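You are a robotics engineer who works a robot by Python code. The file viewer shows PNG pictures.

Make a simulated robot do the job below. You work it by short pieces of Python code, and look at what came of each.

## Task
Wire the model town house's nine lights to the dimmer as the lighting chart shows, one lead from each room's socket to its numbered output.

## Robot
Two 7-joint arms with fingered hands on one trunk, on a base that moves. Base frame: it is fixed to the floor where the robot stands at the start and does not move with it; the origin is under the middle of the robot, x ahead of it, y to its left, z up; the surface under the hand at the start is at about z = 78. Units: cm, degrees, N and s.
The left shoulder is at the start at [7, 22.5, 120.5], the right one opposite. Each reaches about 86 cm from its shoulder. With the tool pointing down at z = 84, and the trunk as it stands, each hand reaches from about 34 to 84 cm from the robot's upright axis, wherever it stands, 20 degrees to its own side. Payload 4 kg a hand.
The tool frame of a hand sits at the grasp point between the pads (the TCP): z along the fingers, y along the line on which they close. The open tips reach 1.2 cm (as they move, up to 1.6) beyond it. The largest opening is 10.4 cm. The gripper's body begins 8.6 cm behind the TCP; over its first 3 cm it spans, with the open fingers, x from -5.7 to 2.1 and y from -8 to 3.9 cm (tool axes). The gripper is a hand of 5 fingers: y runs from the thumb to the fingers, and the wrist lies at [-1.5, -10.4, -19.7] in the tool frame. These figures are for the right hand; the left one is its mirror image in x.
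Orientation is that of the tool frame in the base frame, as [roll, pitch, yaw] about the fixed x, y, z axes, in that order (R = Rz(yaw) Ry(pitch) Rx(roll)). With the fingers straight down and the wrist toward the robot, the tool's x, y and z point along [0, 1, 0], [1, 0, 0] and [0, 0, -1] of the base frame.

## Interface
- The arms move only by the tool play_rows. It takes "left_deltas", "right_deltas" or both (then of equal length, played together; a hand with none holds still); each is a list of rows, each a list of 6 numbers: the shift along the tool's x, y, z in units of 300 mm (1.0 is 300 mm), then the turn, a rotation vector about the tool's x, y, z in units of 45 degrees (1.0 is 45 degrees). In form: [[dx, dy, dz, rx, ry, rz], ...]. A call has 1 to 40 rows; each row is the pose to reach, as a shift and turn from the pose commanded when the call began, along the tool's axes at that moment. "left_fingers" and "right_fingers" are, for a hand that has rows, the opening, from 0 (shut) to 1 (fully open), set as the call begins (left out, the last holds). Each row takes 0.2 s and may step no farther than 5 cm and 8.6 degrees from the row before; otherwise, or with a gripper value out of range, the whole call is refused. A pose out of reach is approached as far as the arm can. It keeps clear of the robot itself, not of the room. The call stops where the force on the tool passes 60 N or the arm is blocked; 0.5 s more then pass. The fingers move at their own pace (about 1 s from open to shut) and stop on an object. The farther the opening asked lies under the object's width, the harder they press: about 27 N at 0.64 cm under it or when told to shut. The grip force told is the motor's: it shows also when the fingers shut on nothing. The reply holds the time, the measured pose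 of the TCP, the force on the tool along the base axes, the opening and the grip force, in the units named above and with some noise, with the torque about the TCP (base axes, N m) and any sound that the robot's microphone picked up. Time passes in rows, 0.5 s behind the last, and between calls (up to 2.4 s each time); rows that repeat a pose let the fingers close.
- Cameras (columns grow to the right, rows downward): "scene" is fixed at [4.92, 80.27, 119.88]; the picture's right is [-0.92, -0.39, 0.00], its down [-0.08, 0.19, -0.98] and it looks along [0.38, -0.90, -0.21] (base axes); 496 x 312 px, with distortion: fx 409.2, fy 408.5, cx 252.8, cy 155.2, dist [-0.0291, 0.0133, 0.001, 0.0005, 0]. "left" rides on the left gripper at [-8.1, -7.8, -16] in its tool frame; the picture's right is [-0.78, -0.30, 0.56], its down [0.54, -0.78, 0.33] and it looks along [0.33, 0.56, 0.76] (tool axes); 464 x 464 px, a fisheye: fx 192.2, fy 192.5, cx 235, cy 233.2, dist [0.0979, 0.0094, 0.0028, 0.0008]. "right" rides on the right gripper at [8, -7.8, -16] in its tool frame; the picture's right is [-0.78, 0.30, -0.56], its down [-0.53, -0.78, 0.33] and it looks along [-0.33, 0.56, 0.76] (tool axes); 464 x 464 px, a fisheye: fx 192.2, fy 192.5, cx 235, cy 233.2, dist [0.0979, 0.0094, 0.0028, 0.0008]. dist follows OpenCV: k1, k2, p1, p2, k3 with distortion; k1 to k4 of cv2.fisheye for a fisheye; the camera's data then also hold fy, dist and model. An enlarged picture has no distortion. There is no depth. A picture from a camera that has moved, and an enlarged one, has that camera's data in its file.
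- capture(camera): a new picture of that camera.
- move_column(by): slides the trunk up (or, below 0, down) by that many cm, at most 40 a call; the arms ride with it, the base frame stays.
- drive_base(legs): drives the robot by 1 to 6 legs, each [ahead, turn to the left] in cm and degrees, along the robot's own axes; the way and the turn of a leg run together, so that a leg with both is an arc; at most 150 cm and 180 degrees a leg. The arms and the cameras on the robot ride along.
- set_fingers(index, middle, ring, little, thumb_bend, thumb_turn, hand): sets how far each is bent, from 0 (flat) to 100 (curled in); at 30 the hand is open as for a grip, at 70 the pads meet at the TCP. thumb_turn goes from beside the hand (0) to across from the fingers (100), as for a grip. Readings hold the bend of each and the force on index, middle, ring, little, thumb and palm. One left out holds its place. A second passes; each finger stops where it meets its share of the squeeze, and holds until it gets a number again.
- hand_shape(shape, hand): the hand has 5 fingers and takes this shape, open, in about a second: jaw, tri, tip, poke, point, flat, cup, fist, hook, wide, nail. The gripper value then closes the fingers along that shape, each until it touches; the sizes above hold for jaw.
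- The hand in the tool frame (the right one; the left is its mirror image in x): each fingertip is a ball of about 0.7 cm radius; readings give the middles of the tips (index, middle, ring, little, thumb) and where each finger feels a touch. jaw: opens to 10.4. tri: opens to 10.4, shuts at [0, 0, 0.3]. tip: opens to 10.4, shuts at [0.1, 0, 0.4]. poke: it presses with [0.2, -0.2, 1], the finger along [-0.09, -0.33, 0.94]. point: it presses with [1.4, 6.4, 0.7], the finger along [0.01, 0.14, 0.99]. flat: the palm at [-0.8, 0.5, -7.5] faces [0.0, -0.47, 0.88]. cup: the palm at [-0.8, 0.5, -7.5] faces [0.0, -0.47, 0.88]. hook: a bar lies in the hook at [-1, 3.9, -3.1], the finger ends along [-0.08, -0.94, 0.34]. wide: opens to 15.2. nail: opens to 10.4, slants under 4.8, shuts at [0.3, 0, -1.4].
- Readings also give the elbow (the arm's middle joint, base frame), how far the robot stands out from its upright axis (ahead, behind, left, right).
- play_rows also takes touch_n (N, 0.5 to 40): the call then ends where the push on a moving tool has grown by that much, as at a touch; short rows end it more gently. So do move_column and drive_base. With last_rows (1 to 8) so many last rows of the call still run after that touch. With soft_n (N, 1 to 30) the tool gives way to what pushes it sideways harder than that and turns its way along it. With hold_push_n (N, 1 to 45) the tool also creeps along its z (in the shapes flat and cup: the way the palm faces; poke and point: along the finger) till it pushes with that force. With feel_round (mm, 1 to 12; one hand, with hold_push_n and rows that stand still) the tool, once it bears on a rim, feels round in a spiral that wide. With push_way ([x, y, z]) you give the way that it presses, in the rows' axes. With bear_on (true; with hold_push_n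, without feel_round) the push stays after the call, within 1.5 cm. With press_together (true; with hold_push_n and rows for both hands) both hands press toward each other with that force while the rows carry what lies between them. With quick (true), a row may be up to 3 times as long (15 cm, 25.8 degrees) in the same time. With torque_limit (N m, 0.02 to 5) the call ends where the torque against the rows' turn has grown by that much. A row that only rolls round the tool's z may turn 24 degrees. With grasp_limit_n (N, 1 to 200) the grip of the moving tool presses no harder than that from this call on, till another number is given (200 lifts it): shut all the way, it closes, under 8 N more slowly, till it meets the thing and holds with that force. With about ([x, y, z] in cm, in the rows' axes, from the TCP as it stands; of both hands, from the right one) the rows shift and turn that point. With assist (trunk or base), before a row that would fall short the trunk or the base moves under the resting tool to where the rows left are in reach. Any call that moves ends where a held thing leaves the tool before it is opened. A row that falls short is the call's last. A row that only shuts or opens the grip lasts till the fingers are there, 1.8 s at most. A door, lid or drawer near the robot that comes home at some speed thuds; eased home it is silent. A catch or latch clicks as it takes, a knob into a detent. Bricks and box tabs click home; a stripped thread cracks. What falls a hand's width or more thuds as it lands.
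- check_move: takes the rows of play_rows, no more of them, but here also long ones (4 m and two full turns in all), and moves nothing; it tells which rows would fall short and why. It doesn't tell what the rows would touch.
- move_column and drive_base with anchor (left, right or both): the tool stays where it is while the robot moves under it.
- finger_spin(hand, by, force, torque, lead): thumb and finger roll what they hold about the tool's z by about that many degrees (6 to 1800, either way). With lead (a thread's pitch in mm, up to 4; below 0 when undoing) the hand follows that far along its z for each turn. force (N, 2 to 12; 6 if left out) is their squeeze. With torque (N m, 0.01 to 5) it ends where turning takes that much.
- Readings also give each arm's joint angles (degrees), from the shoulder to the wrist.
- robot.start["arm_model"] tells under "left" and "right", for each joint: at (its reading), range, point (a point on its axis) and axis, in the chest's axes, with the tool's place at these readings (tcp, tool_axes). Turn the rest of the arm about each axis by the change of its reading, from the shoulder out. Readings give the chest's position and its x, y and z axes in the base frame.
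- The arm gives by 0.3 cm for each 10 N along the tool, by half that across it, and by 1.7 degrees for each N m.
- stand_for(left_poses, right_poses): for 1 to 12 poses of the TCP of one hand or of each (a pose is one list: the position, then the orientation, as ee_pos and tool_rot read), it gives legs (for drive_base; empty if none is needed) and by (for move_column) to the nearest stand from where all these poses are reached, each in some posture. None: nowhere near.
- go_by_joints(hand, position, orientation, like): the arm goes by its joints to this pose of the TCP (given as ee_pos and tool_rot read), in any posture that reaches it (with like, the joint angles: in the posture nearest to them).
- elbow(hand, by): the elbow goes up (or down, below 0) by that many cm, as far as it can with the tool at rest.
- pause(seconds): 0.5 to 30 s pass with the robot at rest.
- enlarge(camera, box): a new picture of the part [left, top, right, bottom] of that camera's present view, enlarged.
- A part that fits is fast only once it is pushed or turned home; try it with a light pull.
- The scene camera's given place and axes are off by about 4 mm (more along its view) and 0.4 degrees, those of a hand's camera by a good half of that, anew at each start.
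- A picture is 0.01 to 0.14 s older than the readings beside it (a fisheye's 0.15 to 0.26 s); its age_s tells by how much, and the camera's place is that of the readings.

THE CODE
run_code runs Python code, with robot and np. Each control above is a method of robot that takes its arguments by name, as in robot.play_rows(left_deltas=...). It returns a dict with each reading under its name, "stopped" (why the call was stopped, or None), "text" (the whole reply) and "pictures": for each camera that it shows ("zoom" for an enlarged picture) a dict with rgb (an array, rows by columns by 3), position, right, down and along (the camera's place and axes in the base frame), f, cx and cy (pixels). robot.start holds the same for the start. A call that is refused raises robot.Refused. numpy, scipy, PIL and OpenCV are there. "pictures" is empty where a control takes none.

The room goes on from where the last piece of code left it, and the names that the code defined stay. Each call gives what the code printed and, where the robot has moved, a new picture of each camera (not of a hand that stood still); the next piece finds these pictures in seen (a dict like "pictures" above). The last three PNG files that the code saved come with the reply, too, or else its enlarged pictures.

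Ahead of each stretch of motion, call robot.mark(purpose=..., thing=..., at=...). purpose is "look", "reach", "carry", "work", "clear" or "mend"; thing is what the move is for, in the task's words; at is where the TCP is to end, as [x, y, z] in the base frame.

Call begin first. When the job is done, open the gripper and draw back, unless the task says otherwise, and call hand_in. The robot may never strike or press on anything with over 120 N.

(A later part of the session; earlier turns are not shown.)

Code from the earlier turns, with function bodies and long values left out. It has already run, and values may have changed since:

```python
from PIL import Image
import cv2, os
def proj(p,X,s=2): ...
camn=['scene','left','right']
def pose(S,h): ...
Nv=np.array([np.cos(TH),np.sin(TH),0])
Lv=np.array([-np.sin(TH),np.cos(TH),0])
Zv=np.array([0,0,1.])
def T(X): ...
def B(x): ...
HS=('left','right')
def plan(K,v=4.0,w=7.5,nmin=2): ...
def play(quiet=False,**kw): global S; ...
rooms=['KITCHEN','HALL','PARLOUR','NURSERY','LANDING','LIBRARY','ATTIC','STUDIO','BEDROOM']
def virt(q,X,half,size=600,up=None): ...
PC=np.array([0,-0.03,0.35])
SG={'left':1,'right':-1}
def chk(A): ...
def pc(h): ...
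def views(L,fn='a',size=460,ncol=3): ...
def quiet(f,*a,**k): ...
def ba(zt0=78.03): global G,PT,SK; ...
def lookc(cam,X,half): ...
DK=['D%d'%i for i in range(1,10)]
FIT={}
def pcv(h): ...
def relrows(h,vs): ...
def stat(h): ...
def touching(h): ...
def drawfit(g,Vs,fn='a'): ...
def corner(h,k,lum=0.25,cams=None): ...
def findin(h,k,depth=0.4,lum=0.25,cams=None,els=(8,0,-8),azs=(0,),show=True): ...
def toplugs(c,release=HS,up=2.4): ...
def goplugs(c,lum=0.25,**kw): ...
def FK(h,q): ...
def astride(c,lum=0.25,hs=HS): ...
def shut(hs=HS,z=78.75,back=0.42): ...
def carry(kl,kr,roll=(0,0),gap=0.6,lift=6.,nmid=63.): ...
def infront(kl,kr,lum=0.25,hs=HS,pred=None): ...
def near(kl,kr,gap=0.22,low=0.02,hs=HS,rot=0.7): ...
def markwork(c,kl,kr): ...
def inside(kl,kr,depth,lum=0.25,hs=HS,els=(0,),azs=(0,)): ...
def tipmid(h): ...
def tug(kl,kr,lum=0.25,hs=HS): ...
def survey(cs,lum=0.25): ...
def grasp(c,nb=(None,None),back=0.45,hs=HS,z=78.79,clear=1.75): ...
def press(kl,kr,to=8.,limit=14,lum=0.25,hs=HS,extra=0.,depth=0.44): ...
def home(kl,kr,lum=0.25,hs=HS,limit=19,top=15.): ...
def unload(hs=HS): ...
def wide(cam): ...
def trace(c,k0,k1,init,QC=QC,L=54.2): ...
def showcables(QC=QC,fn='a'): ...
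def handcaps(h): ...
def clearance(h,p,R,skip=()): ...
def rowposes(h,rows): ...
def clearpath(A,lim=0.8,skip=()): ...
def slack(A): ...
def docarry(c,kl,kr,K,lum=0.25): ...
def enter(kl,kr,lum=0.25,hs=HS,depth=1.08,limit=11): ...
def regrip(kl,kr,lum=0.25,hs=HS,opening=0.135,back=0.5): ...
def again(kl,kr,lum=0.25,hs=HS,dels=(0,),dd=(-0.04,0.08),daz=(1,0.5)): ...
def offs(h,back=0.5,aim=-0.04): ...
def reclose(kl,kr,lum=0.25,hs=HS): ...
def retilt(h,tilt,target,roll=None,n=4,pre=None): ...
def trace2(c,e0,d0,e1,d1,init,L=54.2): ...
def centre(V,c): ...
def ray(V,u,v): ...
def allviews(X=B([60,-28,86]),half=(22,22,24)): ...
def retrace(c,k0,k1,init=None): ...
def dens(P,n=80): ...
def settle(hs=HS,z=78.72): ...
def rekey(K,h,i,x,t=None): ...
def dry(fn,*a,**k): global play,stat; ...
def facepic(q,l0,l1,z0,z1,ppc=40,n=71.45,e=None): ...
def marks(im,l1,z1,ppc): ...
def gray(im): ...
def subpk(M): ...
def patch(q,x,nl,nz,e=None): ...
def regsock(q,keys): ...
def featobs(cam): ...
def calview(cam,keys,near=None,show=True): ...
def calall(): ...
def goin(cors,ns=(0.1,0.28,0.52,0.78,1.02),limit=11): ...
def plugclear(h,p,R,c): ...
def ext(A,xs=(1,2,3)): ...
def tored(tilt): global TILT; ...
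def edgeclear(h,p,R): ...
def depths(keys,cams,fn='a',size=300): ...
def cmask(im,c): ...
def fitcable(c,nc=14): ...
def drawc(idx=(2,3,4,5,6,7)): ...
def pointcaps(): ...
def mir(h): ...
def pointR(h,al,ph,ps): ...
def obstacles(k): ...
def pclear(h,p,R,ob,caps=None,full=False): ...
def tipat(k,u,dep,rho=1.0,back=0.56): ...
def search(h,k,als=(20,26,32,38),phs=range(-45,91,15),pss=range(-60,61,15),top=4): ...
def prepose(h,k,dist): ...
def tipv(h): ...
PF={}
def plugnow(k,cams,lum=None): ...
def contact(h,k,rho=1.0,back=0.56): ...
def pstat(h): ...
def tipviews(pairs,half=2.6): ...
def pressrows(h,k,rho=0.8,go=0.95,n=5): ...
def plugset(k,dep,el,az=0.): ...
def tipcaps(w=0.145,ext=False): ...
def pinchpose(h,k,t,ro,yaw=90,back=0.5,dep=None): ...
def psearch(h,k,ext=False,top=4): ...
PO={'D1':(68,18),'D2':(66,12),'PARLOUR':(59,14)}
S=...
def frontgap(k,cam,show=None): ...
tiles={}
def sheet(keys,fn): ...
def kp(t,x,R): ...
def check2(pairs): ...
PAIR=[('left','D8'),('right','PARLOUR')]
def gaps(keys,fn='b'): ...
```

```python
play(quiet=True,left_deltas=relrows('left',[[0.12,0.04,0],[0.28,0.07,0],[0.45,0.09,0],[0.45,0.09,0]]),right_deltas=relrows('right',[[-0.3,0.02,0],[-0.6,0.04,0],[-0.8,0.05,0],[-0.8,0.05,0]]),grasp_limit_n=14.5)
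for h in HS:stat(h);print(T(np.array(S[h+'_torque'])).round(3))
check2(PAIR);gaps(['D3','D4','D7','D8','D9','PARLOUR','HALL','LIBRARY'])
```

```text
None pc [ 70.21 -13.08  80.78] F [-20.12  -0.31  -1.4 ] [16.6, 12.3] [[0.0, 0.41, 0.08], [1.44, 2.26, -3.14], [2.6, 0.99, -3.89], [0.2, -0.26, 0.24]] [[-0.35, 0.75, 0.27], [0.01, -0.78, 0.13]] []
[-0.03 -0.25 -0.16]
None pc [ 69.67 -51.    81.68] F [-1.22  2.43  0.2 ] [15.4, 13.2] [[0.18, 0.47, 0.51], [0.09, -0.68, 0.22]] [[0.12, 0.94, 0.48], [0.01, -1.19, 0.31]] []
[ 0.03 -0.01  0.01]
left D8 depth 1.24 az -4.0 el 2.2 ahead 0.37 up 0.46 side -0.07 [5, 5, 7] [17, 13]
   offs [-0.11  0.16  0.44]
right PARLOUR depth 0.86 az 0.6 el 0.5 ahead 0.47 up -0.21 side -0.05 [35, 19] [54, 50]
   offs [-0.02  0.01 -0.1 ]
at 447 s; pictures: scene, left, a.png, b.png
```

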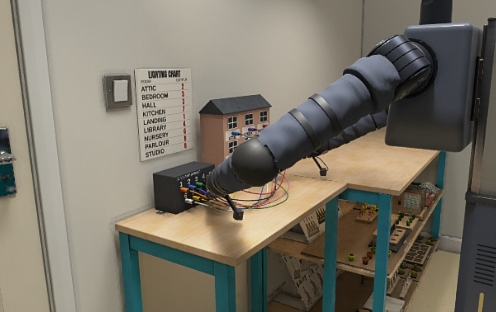

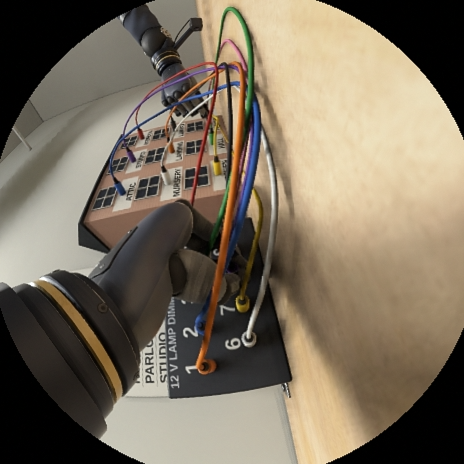

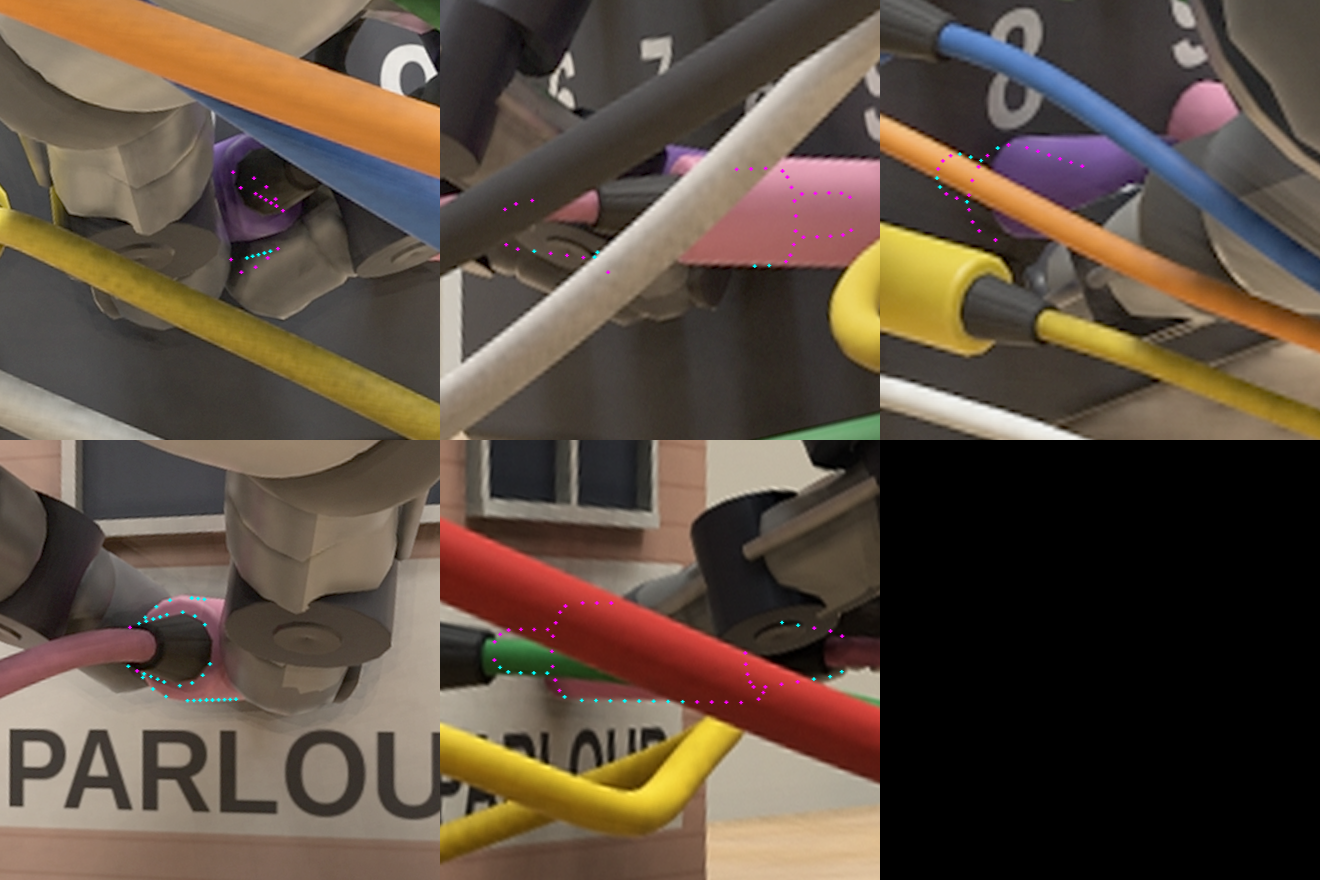

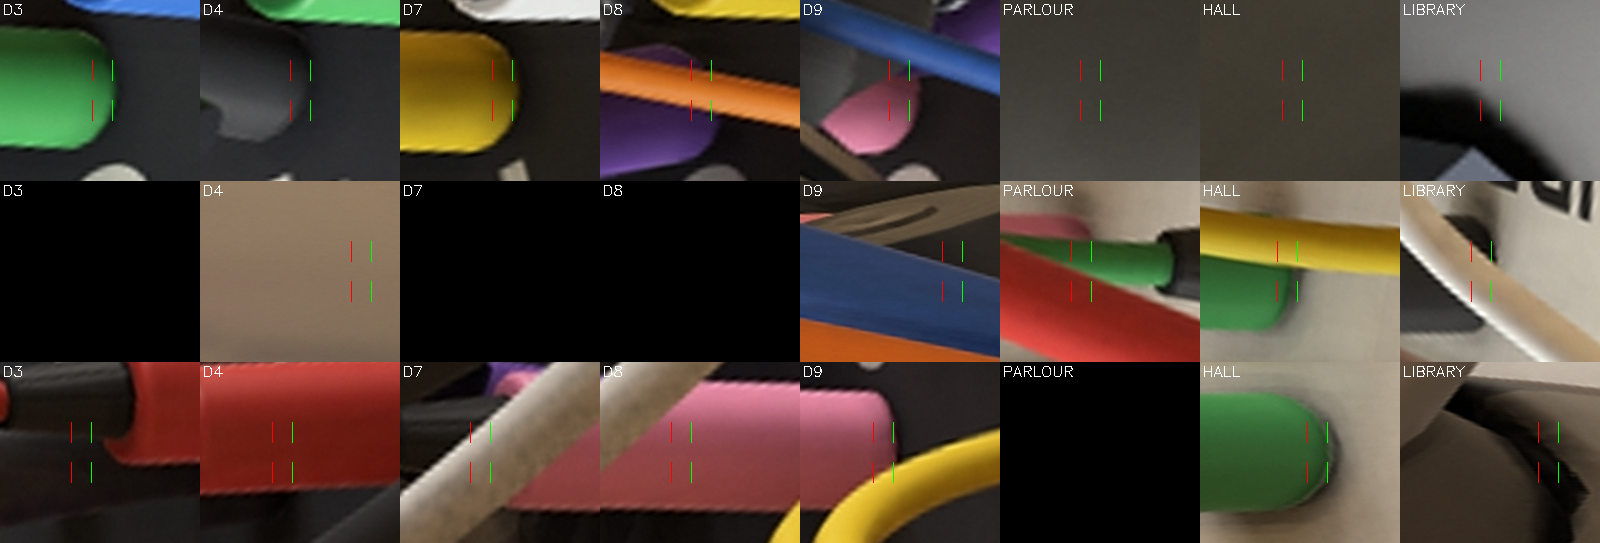

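```python
robot.mark(purpose='mend',thing='purple plug in output 8, tipped by a slip',at=(pose(S,'left')[0]-0.7*Nv+0.5*Zv).tolist())
play(quiet=True,left_deltas=relrows('left',[[-0.5,-0.08,0],[-1.1,-0.16,0.05],[-1.55,-0.2,0.1],[-1.55,-0.2,0.1]]),right_deltas=relrows('right',[[-0.1,0.05,0]]*4),left_fingers=0.15,right_fingers=0.145)
for h in HS:stat(h);print(T(np.array(S[h+'_torque'])).round(3))
quiet(calall)
ims=[]
for k,els in(('D8',(-12,-5,2)),('D4',(0,6)),('D3',(0,6))):
    keep=dict(FIT);f=findin('left',k,(0.7,0.85,0.98),0.6 if k=='D4' else 0.25,cams=['left','right','scene'],els=els);ims.append(np.hstack(f['ims']));PF[k]=f
Image.fromarray(np.vstack(ims)).save('a.png');gaps(['D2','D3','D4','D5','D7','D8','D9','PARLOUR'])
```

```text
None pc [ 69.61 -12.9   81.44] F [-2.91 -0.79  0.2 ] [0.0, 0.2] [] [[-0.04, 1.65, 0.48], [-0.01, -1.65, 0.33]] []
[-0.01 -0.09 -0.08]
None pc [ 69.8  -50.99  81.31] F [-0.36  0.35 -0.7 ] [0.0, 0.0] [] [[0.09, 1.4, 0.47], [-0.01, -1.49, 0.37]] []
[0.04 0.03 0.  ]
left D8 depth 0.95 az -0.1 el -4.4 ahead 0.69 up -0.01 side 0.13 [22, 8, 15] [24, 32, 38, 26, 45, 41, 26, 43, 34]
left D4 depth 0.95 az 0.5 el -0.6 ahead 0.62 up 3.57 side 2.37 [0, 28, 17] [41, 45, 45, 42, 43, 40]
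left D3 depth 1.04 az 4.3 el 4.9 ahead 1.22 up 3.83 side -0.92 [0, 9, 52] [61, 61, 61, 61, 60, 61]
at 448 s; pictures: scene, right, left, a.png, b.png
```

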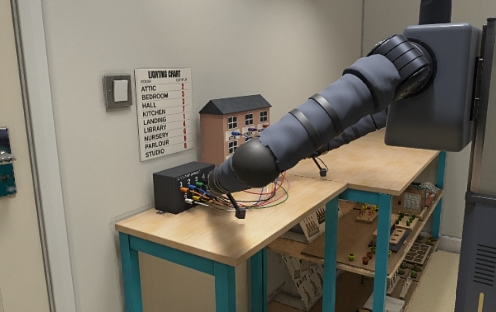

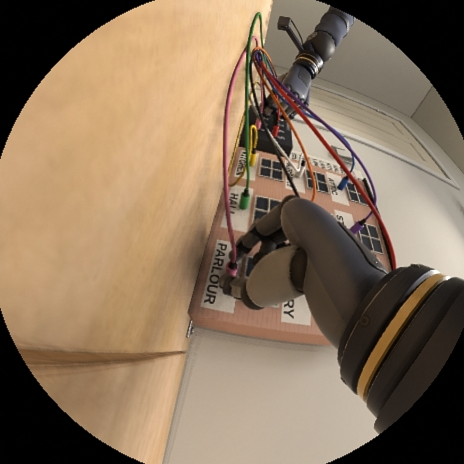

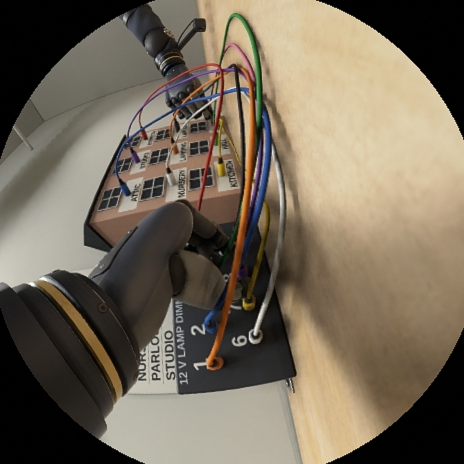

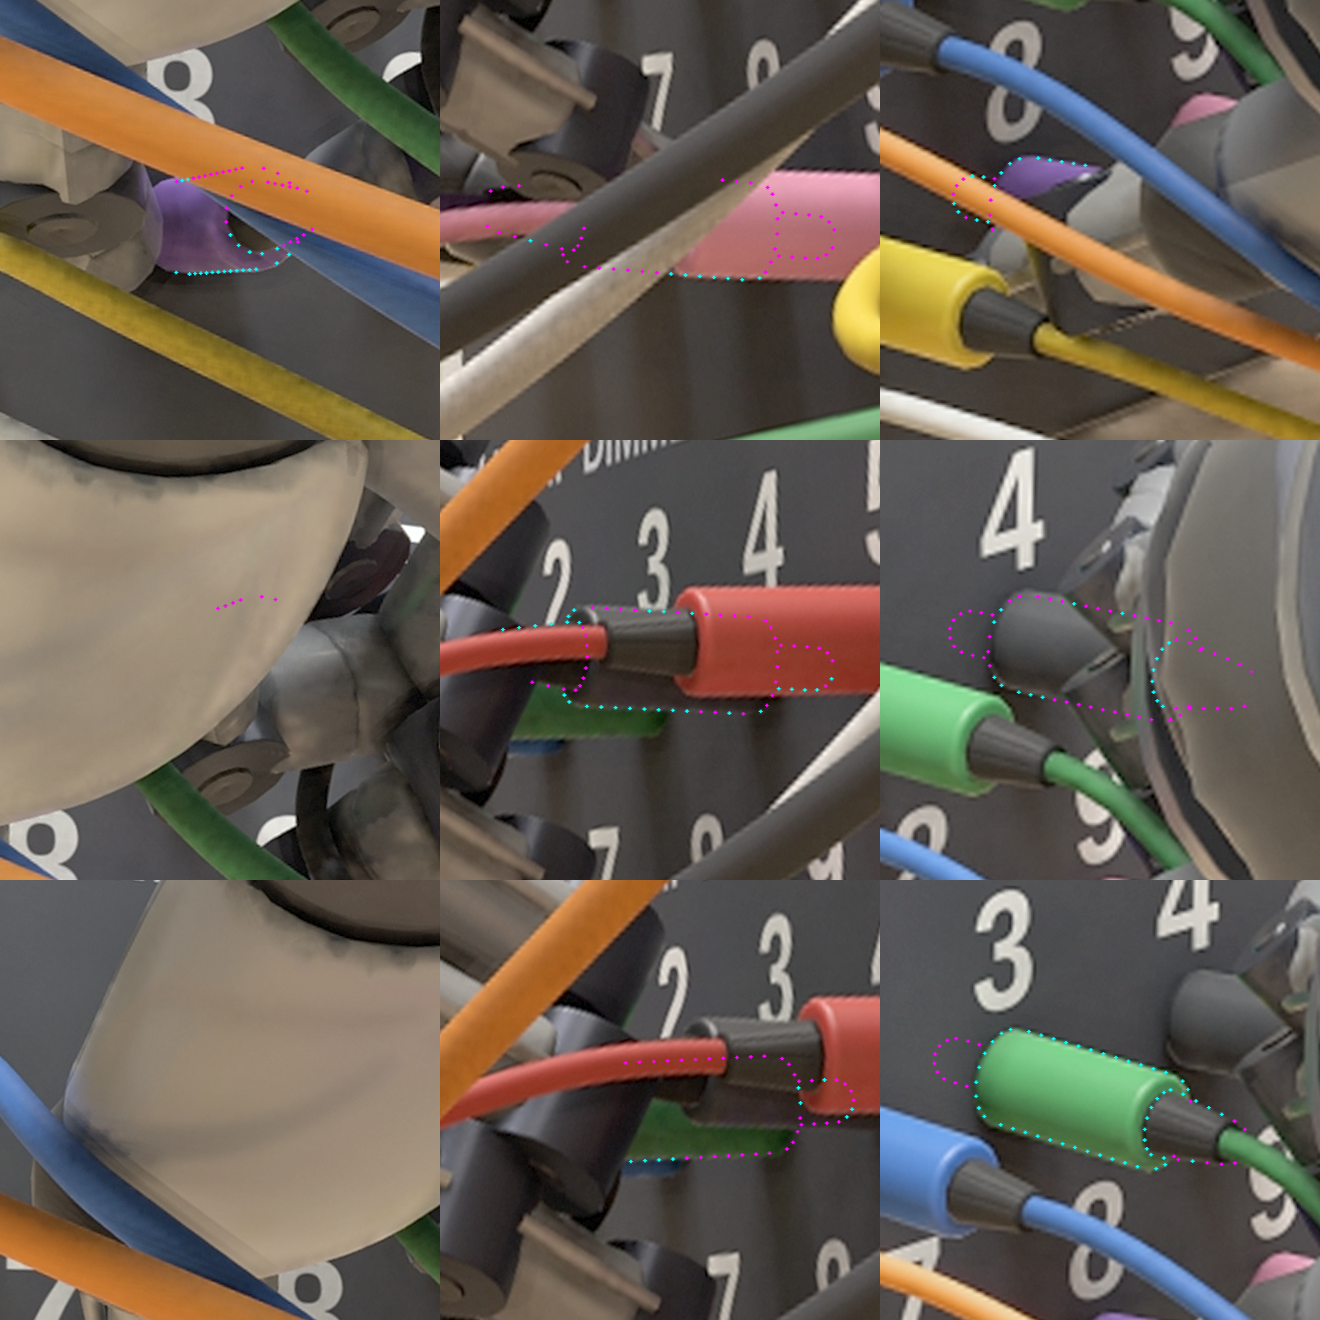

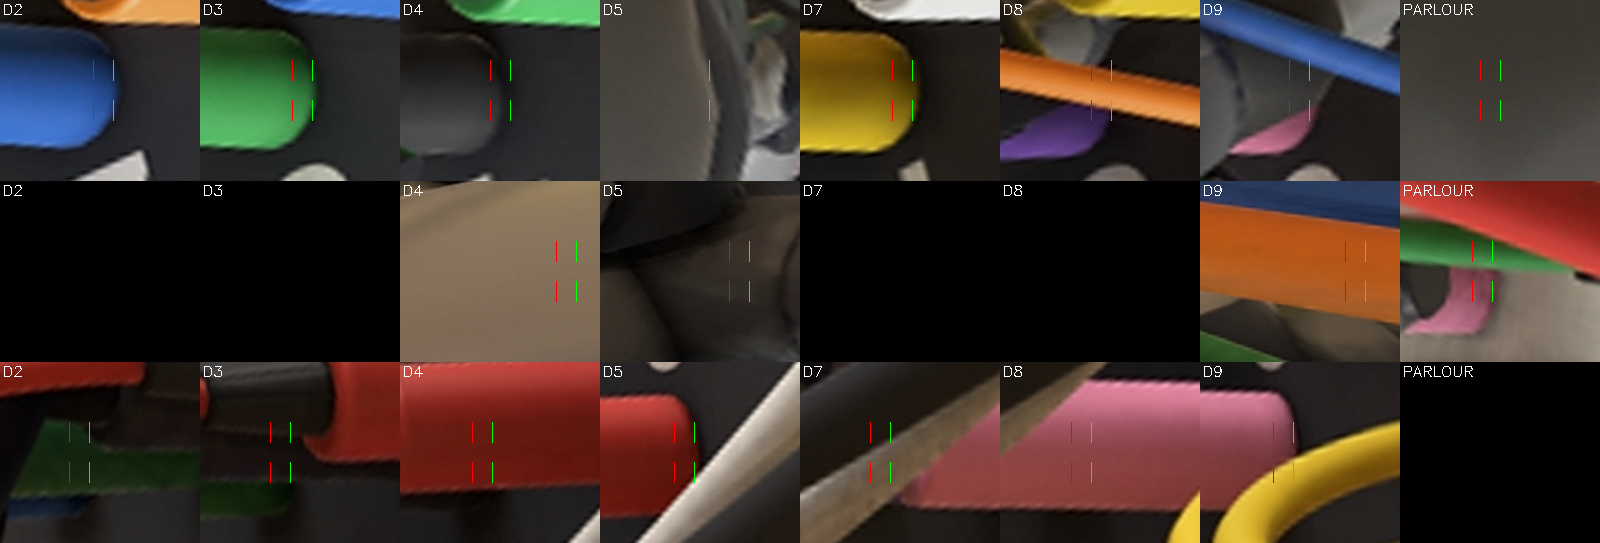

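```python
robot.mark(purpose='clear',thing='purple plug in output 8 and pink plug in the Parlour socket',at=(B([66.6,-13.4,83.15])-pose(S,'left')[1]@PC).tolist())
kw={}
for h,e in zip(HS,([66.3,-13.3,83.15],[67.0,-51.7,82.9])):
    d=np.array(e)-T(pcv(h));print(h,d);kw[h+'_deltas']=relrows(h,[d*w for w in((0.18,0,0.22),(0.48,0.05,0.58),(0.8,0.45,0.88),(1,1,1))])
play(quiet=True,**kw)
for h in HS:stat(h)
Rl,Rr=pose(S,'left')[1],pose(S,'right')[1]
for k in('D4',):psearch('left',k,top=6)
for o in((66,8),(66,12),(62,12),(70,12),(70,16)):
    p,R=pinchpose('left','D4',*o,dep=0.86);print(o,pclear('left',p+0.3*Nv,R,obstacles('D4'),tipcaps(0.135),True),pclear('left',p+0.3*Nv,R,obstacles('D4'),tipcaps(0.07),True))
```

```text
left [-3.26 -0.3   1.79]
right [-2.66 -0.79  1.48]
None pc [ 66.53 -13.21  83.07] F [-0.54  0.21 -1.1 ] [0.0, 0.1] [] [[-0.09, 1.53, 0.51], [-0.01, -1.65, 0.33]] []
None pc [ 67.02 -51.55  82.87] F [ 0.31 -0.05  0.1 ] [0.1, 0.0] [] [[0.09, 1.4, 0.47], [-0.01, -1.49, 0.37]] []
left D4  [(56, 10, [(-0.11, 'D5', 1), (0.07, 'D5', 0)]), (68, 20, [(-0.45, 'green', 5), (-0.39, 'green', 4)]), (60, 10, [(-0.15, 'D5', 1), (0.03, 'D5', 0)]), (64, 20, [(-0.3, 'green', 4), (-0.18, 'green', 5)]), (64, 10, [(-0.2, 'D5', 1), (-0.02, 'D5', 0)]), (60, 20, [(-0.21, 'green', 4), (0.0, 'D3', 3)])]
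(66, 8) [(-0.17, 'D5', 1), (0.01, 'D5', 0), (0.18, 'D3', 4)] [(-0.07, 'D5', 1), (0.16, 'D5', 0), (0.31, 'face', 3)]
(66, 12) [(-0.05, 'D5', 1), (0.02, 'green', 4), (0.13, 'D5', 0)] [(0.09, 'D5', 1), (0.19, 'green', 4), (0.23, 'green', 5)]
(62, 12) [(-0.01, 'D5', 1), (0.09, 'D3', 4), (0.17, 'D5', 0)] [(0.13, 'D5', 1), (0.29, 'green', 4), (0.3, 'face', 3)]
(70, 12) [(-0.09, 'D5', 1), (-0.08, 'green', 5), (-0.07, 'green', 4)] [(-0.07, 'green', 5), (0.02, 'D5', 1), (0.07, 'green', 4)]
(70, 16) [(-0.31, 'green', 5), (-0.23, 'green', 4), (0.04, 'D5', 1)] [(-0.3, 'green', 5), (-0.09, 'green', 4), (0.17, 'D5', 1)]
at 450 s; pictures: scene, right, left, 11647_zoom.png, 11648_zoom.png
```

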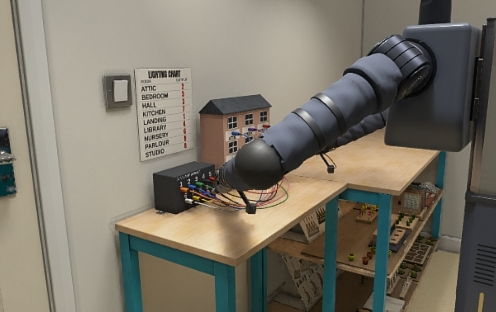

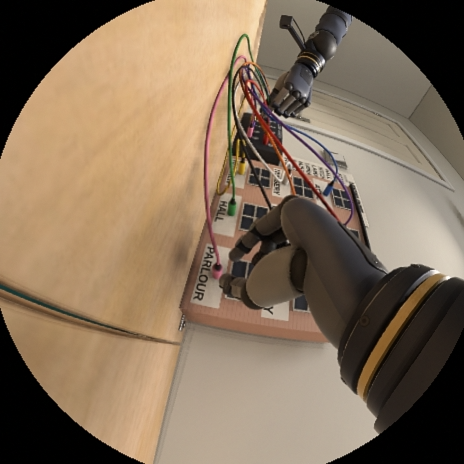

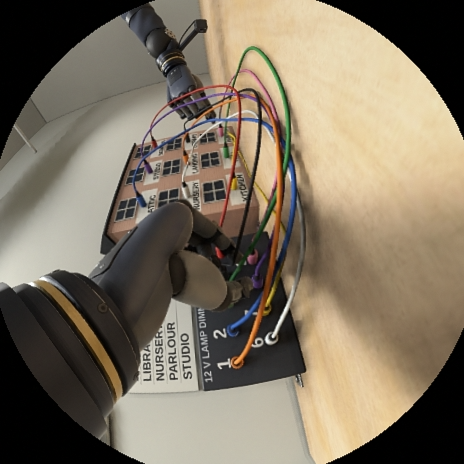

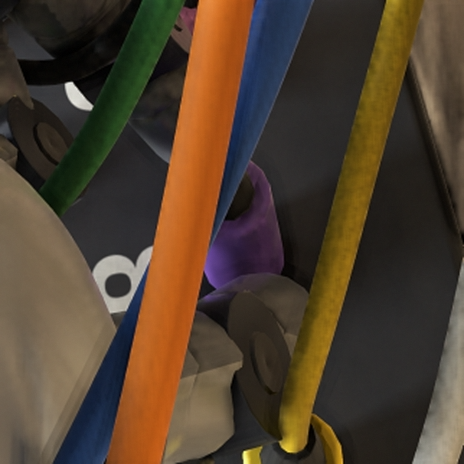

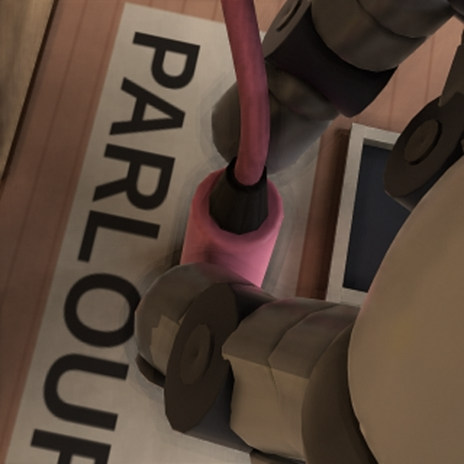

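```python
PO['D4']=(66,11);R4=pinchpose('left','D4',*PO['D4'])[1];c0=T(pc('left'));c1=T(pc('right'))
K={'left':[kp(0.2,c0+[-0.25,-0.1,0.15],Rl),kp(0.6,[64.5,-13.3,85.9],Rl),kp(1,[64.8,-14.6,87.9],R4)],
   'right':[kp(0.2,c1+[-0.7,-1.0,0.4],Rr),kp(0.55,[64.6,-55.6,84.6],Rr),kp(1,[60.5,-59,88.5],Rr)]}
A=plan(K,v=2.2,w=8.3)
if chk(A):
    ob=obstacles('D8');print([pclear('left',p,R,ob,tipcaps(0.55))[:2] for p,R in rowposes('left',A['left_deltas'])]);ob=obstacles('PARLOUR');print([pclear('right',p,R,ob,tipcaps(0.145))[:2] for p,R in rowposes('right',A['right_deltas'])])
    robot.mark(purpose='clear',thing='out from between the leads, toward the black plug in output 4',at=K['left'][-1][1].tolist())
    play(quiet=True,**A,left_fingers=0.55,right_fingers=0.145)
    for h in HS:stat(h)
    quiet(calall);gaps(DK,'a');gaps(rooms,'b')
    views([('left',B([68,-12,83.5]),8),('scene',B([68,-12,83.5]),8),('right',B([68,-14,83.5]),7)],fn='c',size=600)
```

```text
9 rows; every row is in reach
[(0.39, 'red'), (0.39, 'red'), (0.57, 'blue'), (0.73, 'green'), (0.81, 'green'), (0.96, 'green'), (1.08, 'green'), (1.35, 'green'), (1.52, 'green')]
[(-0.92, 'black'), (-0.82, 'black'), (0.05, 'black'), (0.99, 'black'), (1.72, 'black'), (2.93, 'black'), (4.71, 'black'), (6.13, 'red'), (6.58, 'red')]
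None pc [ 64.77 -14.69  88.03] F [-0.71  0.59 -0.9 ] [0.0, 0.1] [] [[0.09, 3.52, 0.43], [-0.05, -3.59, 0.35]] []
None pc [ 60.39 -59.12  88.65] F [-0.   -0.61  0.1 ] [0.1, 0.0] [] [[0.09, 1.4, 0.47], [-0.01, -1.49, 0.37]] []
at 453 s; pictures: scene, right, left, a.png, b.png, c.png
```

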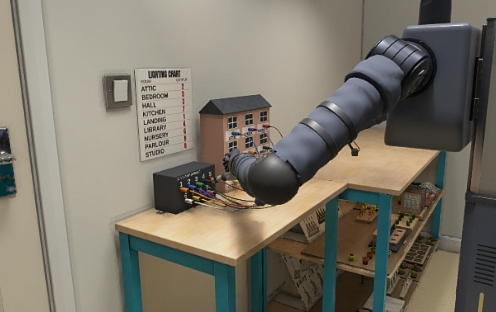

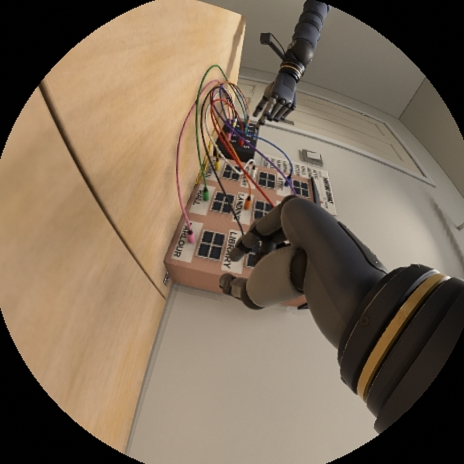

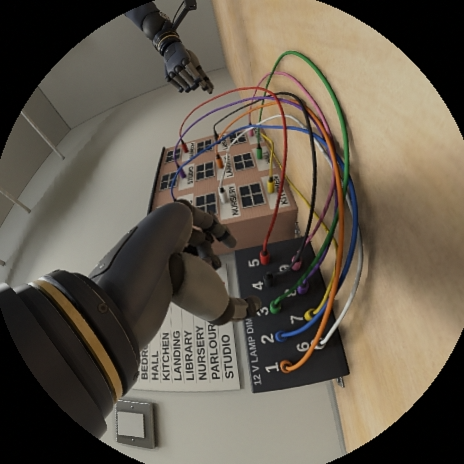

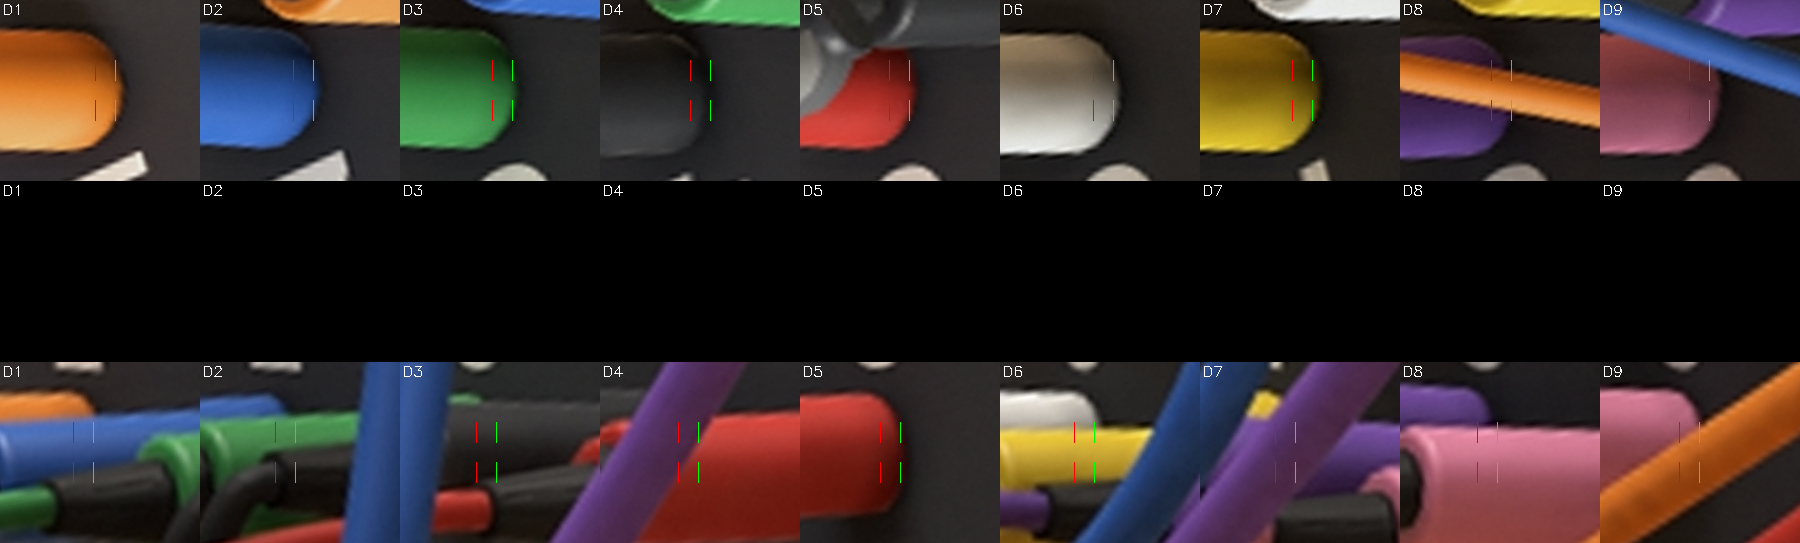

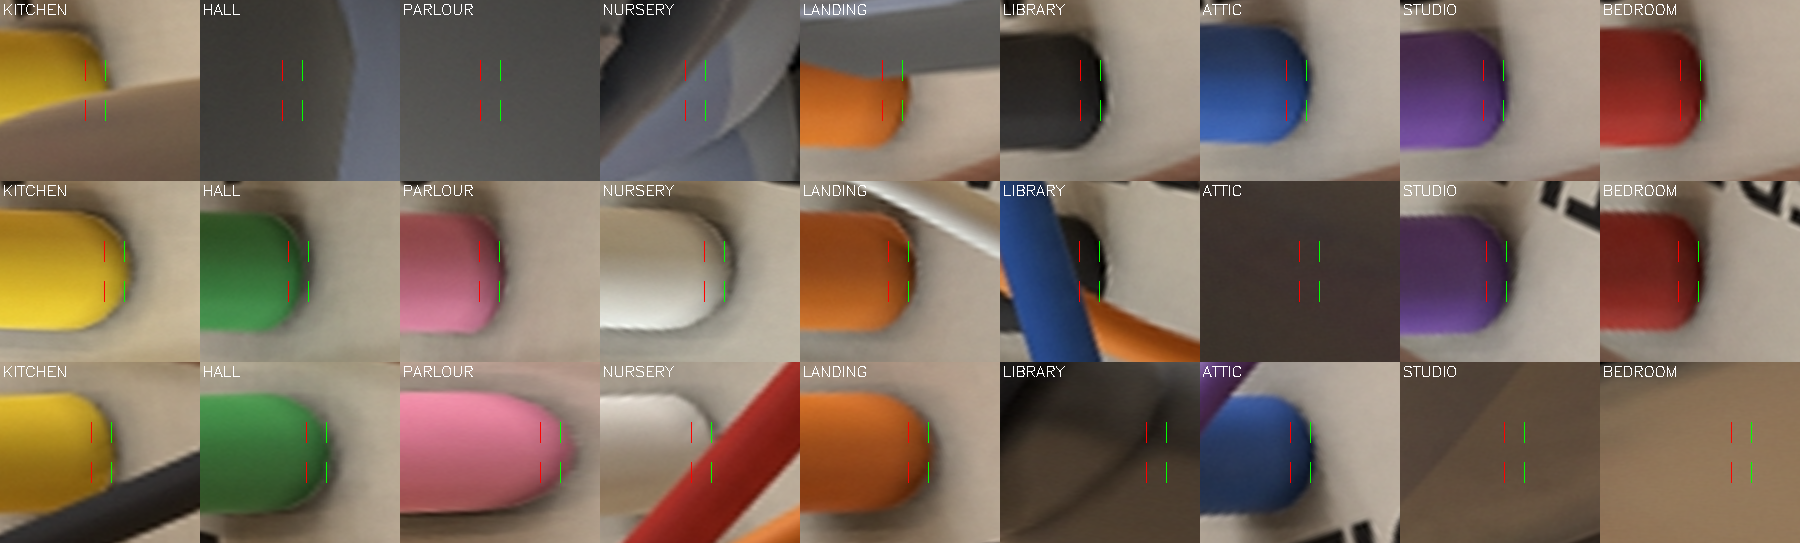

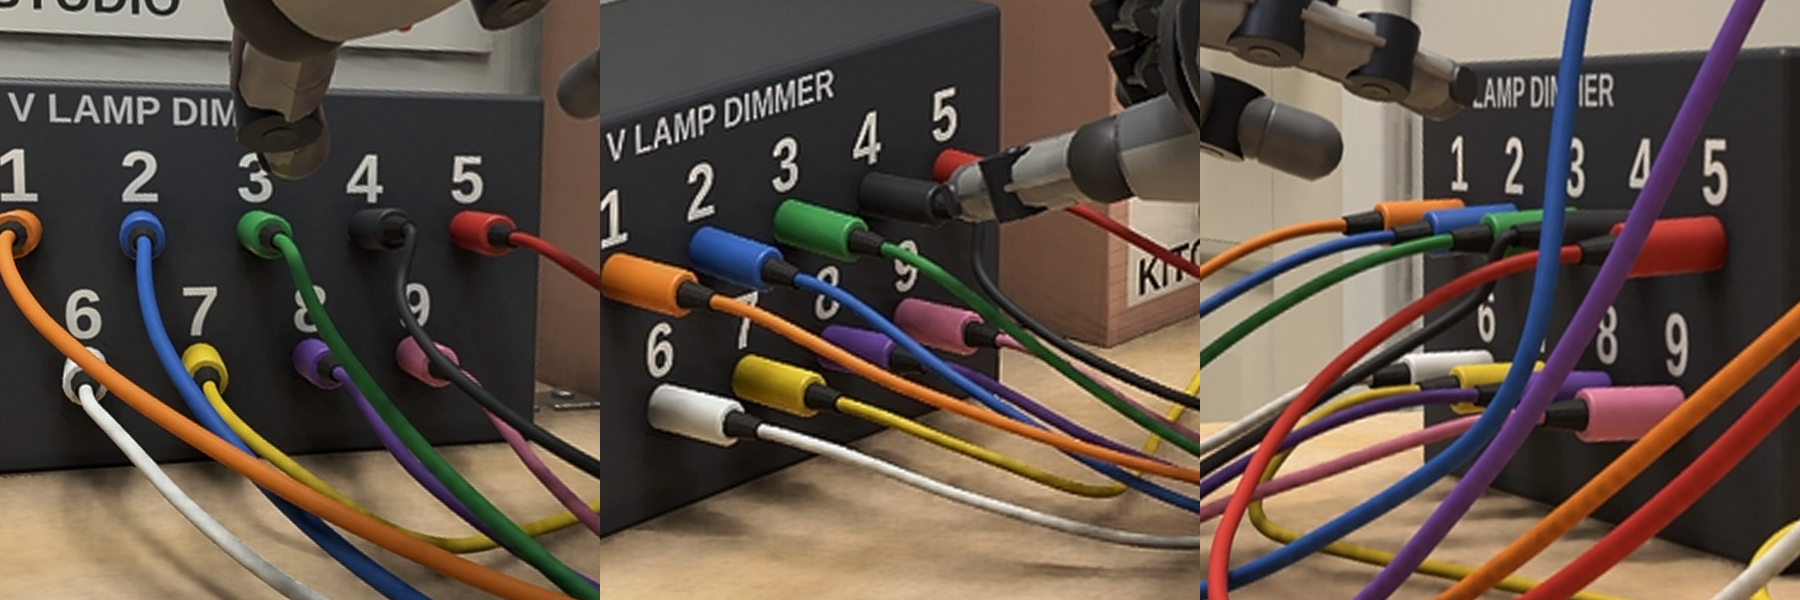

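```python
f=findin('left','D4',(0.8,0.9),0.6,cams=['left','scene','right'],els=(-3,1));Image.fromarray(np.hstack(f['ims'])).save('b.png')
a=T(f['a']);plugset('D4',0.87,np.degrees(np.arcsin(a[2])),float(np.clip(np.degrees(np.arctan2(a[1],a[0])),-3,3)))
f=PF['D4'];R=pose(S,'left')[1];u=np.cross(R[:,1],f['a'])*SG['left'];d=T(f['c']-0.55*f['a']+0.11*u-pcv('left'));print(d)
robot.mark(purpose='mend',thing='black plug in output 4: press it home again',at=(pose(S,'left')[0]+B(d)).tolist())
play(quiet=True,left_deltas=relrows('left',[d*w for w in((0.12,0.3,0.04),(0.36,0.8,0.2),(0.62,1,0.48),(0.85,1,0.78),(0.97,1,0.95),(1,1,1))]),left_fingers=0.135)
stat('left');quiet(calall)
f=findin('left','D4',(0.85,0.9),0.6,cams=['left','right','scene'],els=(T(PF['D4']['a'])[2]*57.3,));Image.fromarray(np.hstack(f['ims'])).save('a.png');print(offs('left'))
```

```text
left D4 depth 1.00 az 2.7 el -4.1 ahead 5.77 up -2.25 side -0.43 [23, 22, 14] [53, 55, 59, 53]
[ 4.93 -0.09 -2.46]
None pc [ 69.76 -14.88  85.49] F [-0.12  0.08  0.5 ] [0.0, 0.1] [] [[0.0, 1.6, 0.44], [0.04, -1.44, 0.32]] []
left D4 depth 0.91 az -4.4 el -3.4 ahead 0.57 up -0.21 side -0.30 [15, 12, 9] [36, 36]
(array([ 0.07,  0.29, -0.22]), array([0.07, 0.19, 0.98]))
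at 454 s; pictures: scene, left, b.png, a.png
```

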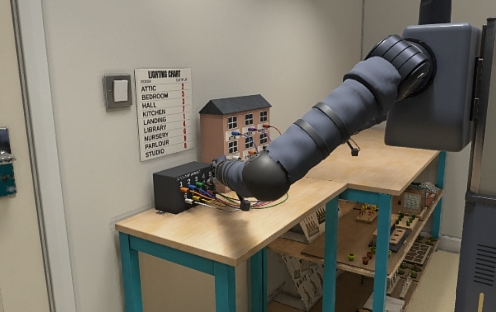

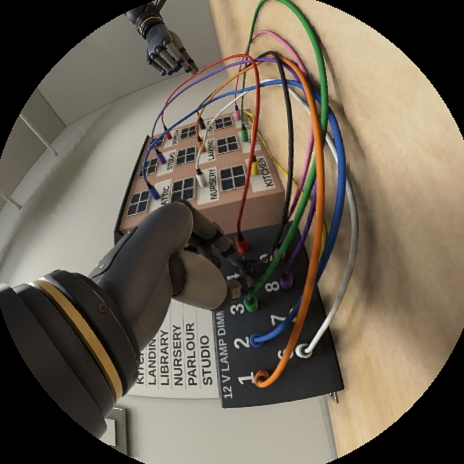

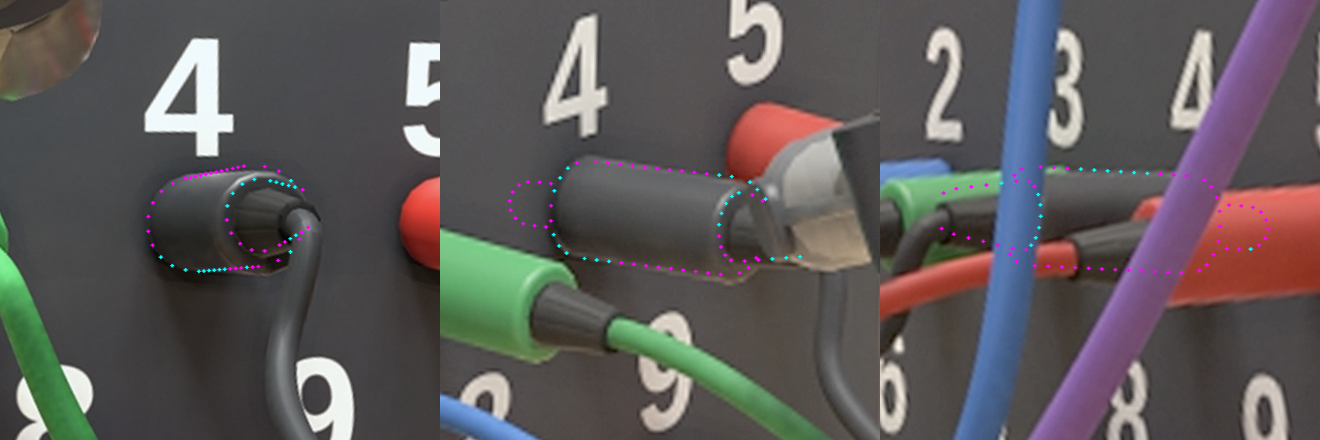

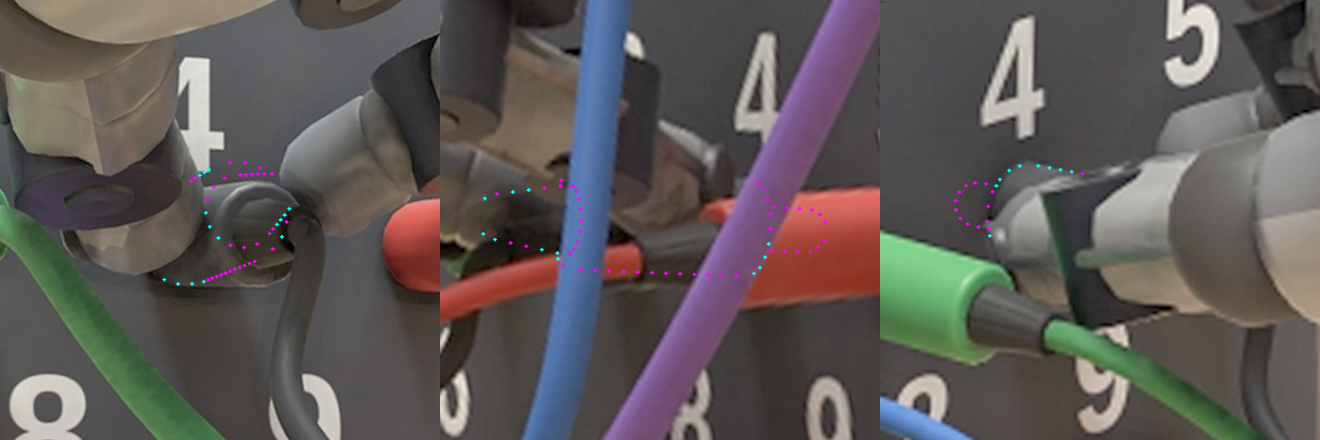

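```python
def axisview(k,dep,cams,half=1.9,gain=1.8):
    ims=[]
    for cam in cams:
        X=SK[k]-1.7*Nv;q=lookc(cam,X,half*1.3);V=virt(q,X,half,600);im=np.clip(V['rgb']*gain,0,255).astype(np.uint8);th=np.linspace(0,2*np.pi,28,endpoint=False)
        for s,r,col in((dep-1.0,0.58,(0,255,0)),(dep-3.3,0.58,(0,255,255)),(dep-3.3,0.38,(0,255,255)),(dep-4.3,0.25,(255,0,255))):
            for u in proj(V,SK[k]+Nv*s+r*(np.outer(np.cos(th),Lv)+np.outer(np.sin(th),Zv)),1):cv2.circle(im,(int(round(u[0])),int(round(u[1]))),1,col,-1)
        ims.append(im)
    Image.fromarray(np.hstack(ims)).save('a.png')
axisview('D4',0.88,['left','scene','right']);print(T(pcv('left')-SK['D4']),S['left_fingertips'])
```

```text
[-1.81 -0.15  0.36] [[0.0, 1.6, 0.44], [0.88, -0.25, -4.72], [2.49, -0.71, -5.52], [3.6, -0.82, -6.23], [0.04, -1.44, 0.32]]
at 454 s; pictures: a.png
```

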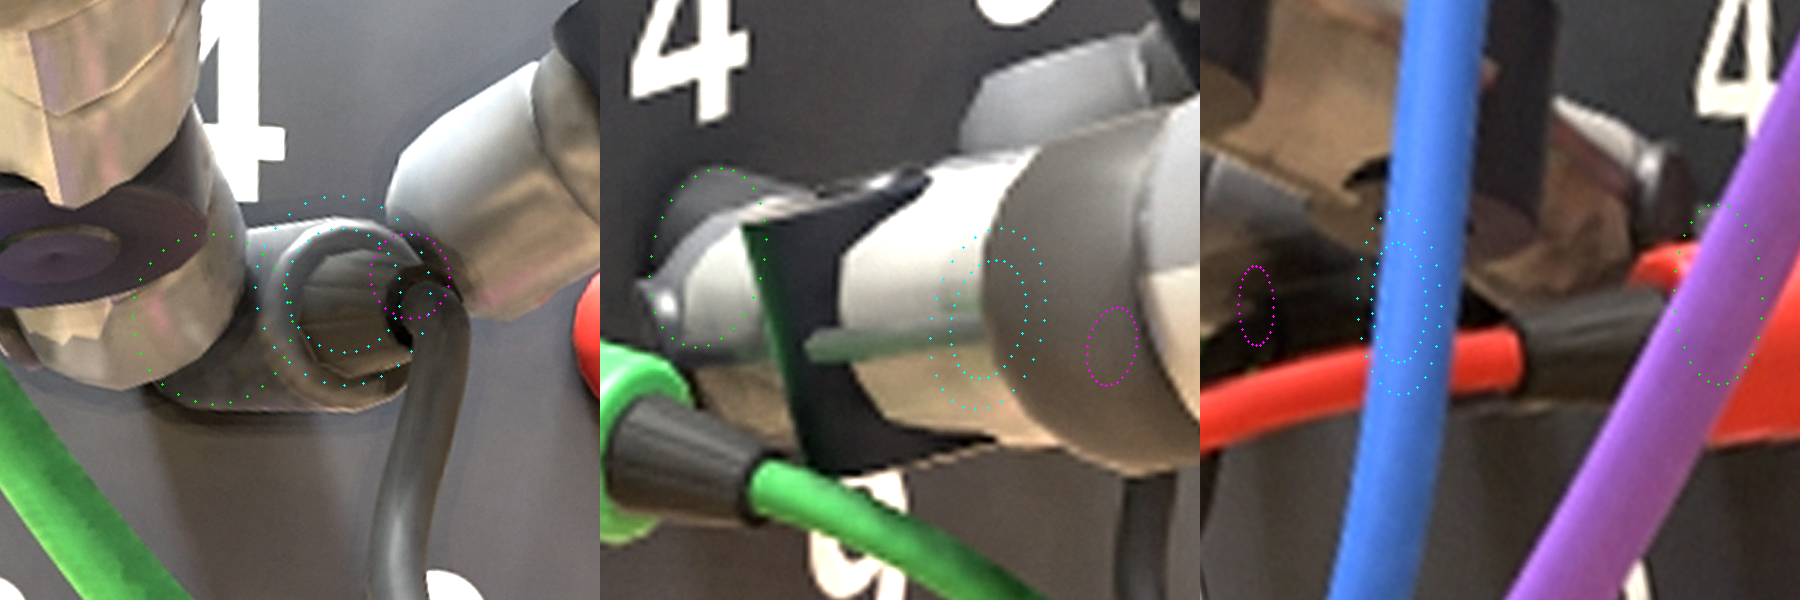

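```python
play(quiet=True,left_deltas=relrows('left',[[0,0.07,-0.2],[0,0.1,-0.34]]))
quiet(calall);print(T(pcv('left')-SK['D4']));d=np.array([-1.8,-0.04,0.0])-T(pcv('left')-SK['D4']);d[0]=0;print(d)
axisview('D4',0.88,['left','scene','right'])
```

```text
[-1.82 -0.05  0.08]
[ 0.    0.01 -0.08]
at 455 s; pictures: scene, a.png
```

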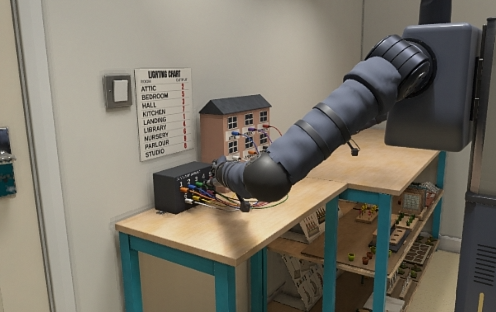

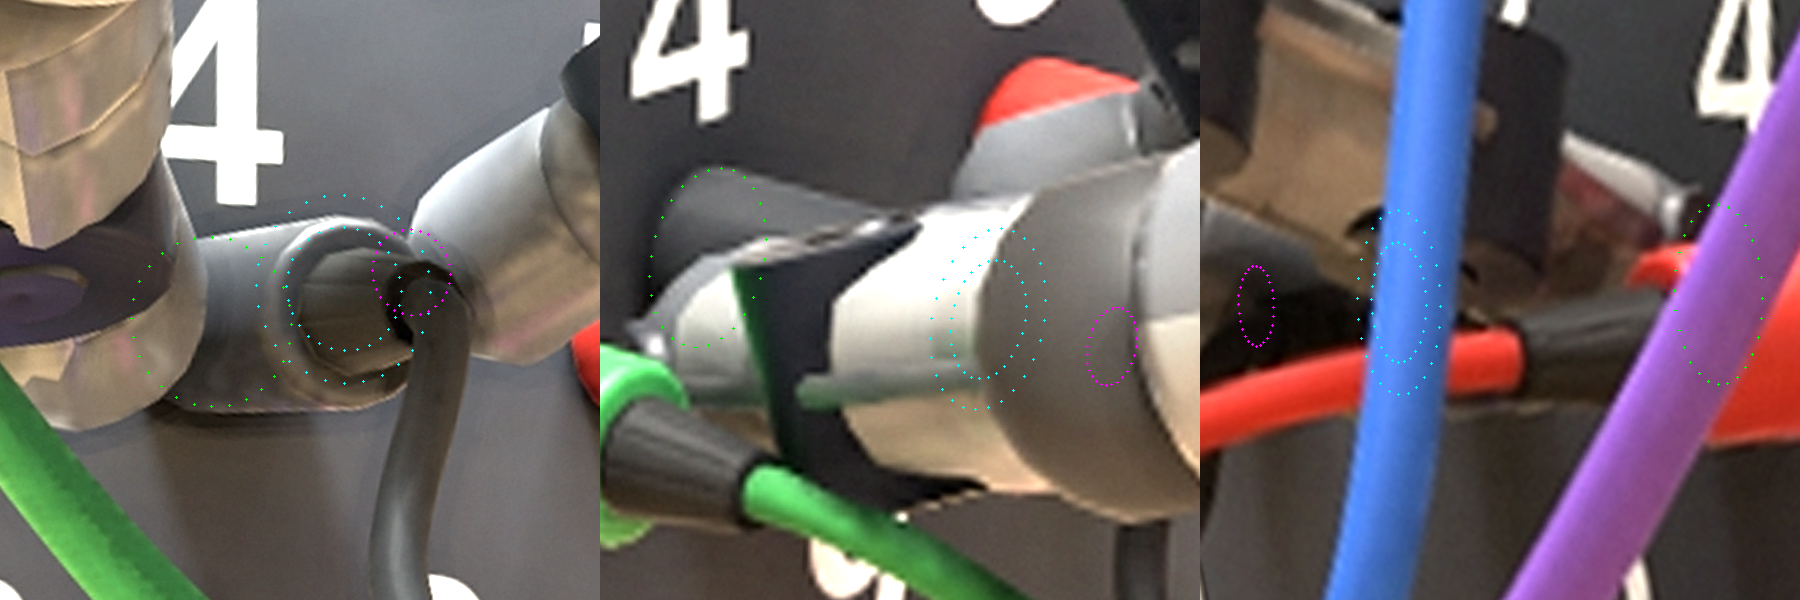

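```python
play(quiet=True,left_deltas=relrows('left',[[0,0.01,-0.07]]*3),left_fingers=0,grasp_limit_n=7.5)
stat('left');quiet(calall);print(T(pcv('left')-SK['D4']));axisview('D4',0.88,['left','scene','right'])
```

```text
None pc [ 69.63 -14.77  85.17] F [-0.63 -1.36  1.17] [8.9, 6.8] [[-0.09, 0.58, 0.51], [-0.04, -0.61, 0.31]] [[-0.09, 0.99, 0.47], [0.14, -1.2, 0.32]] []
[-1.8  -0.08 -0.09]
at 457 s; pictures: scene, left, a.png
```

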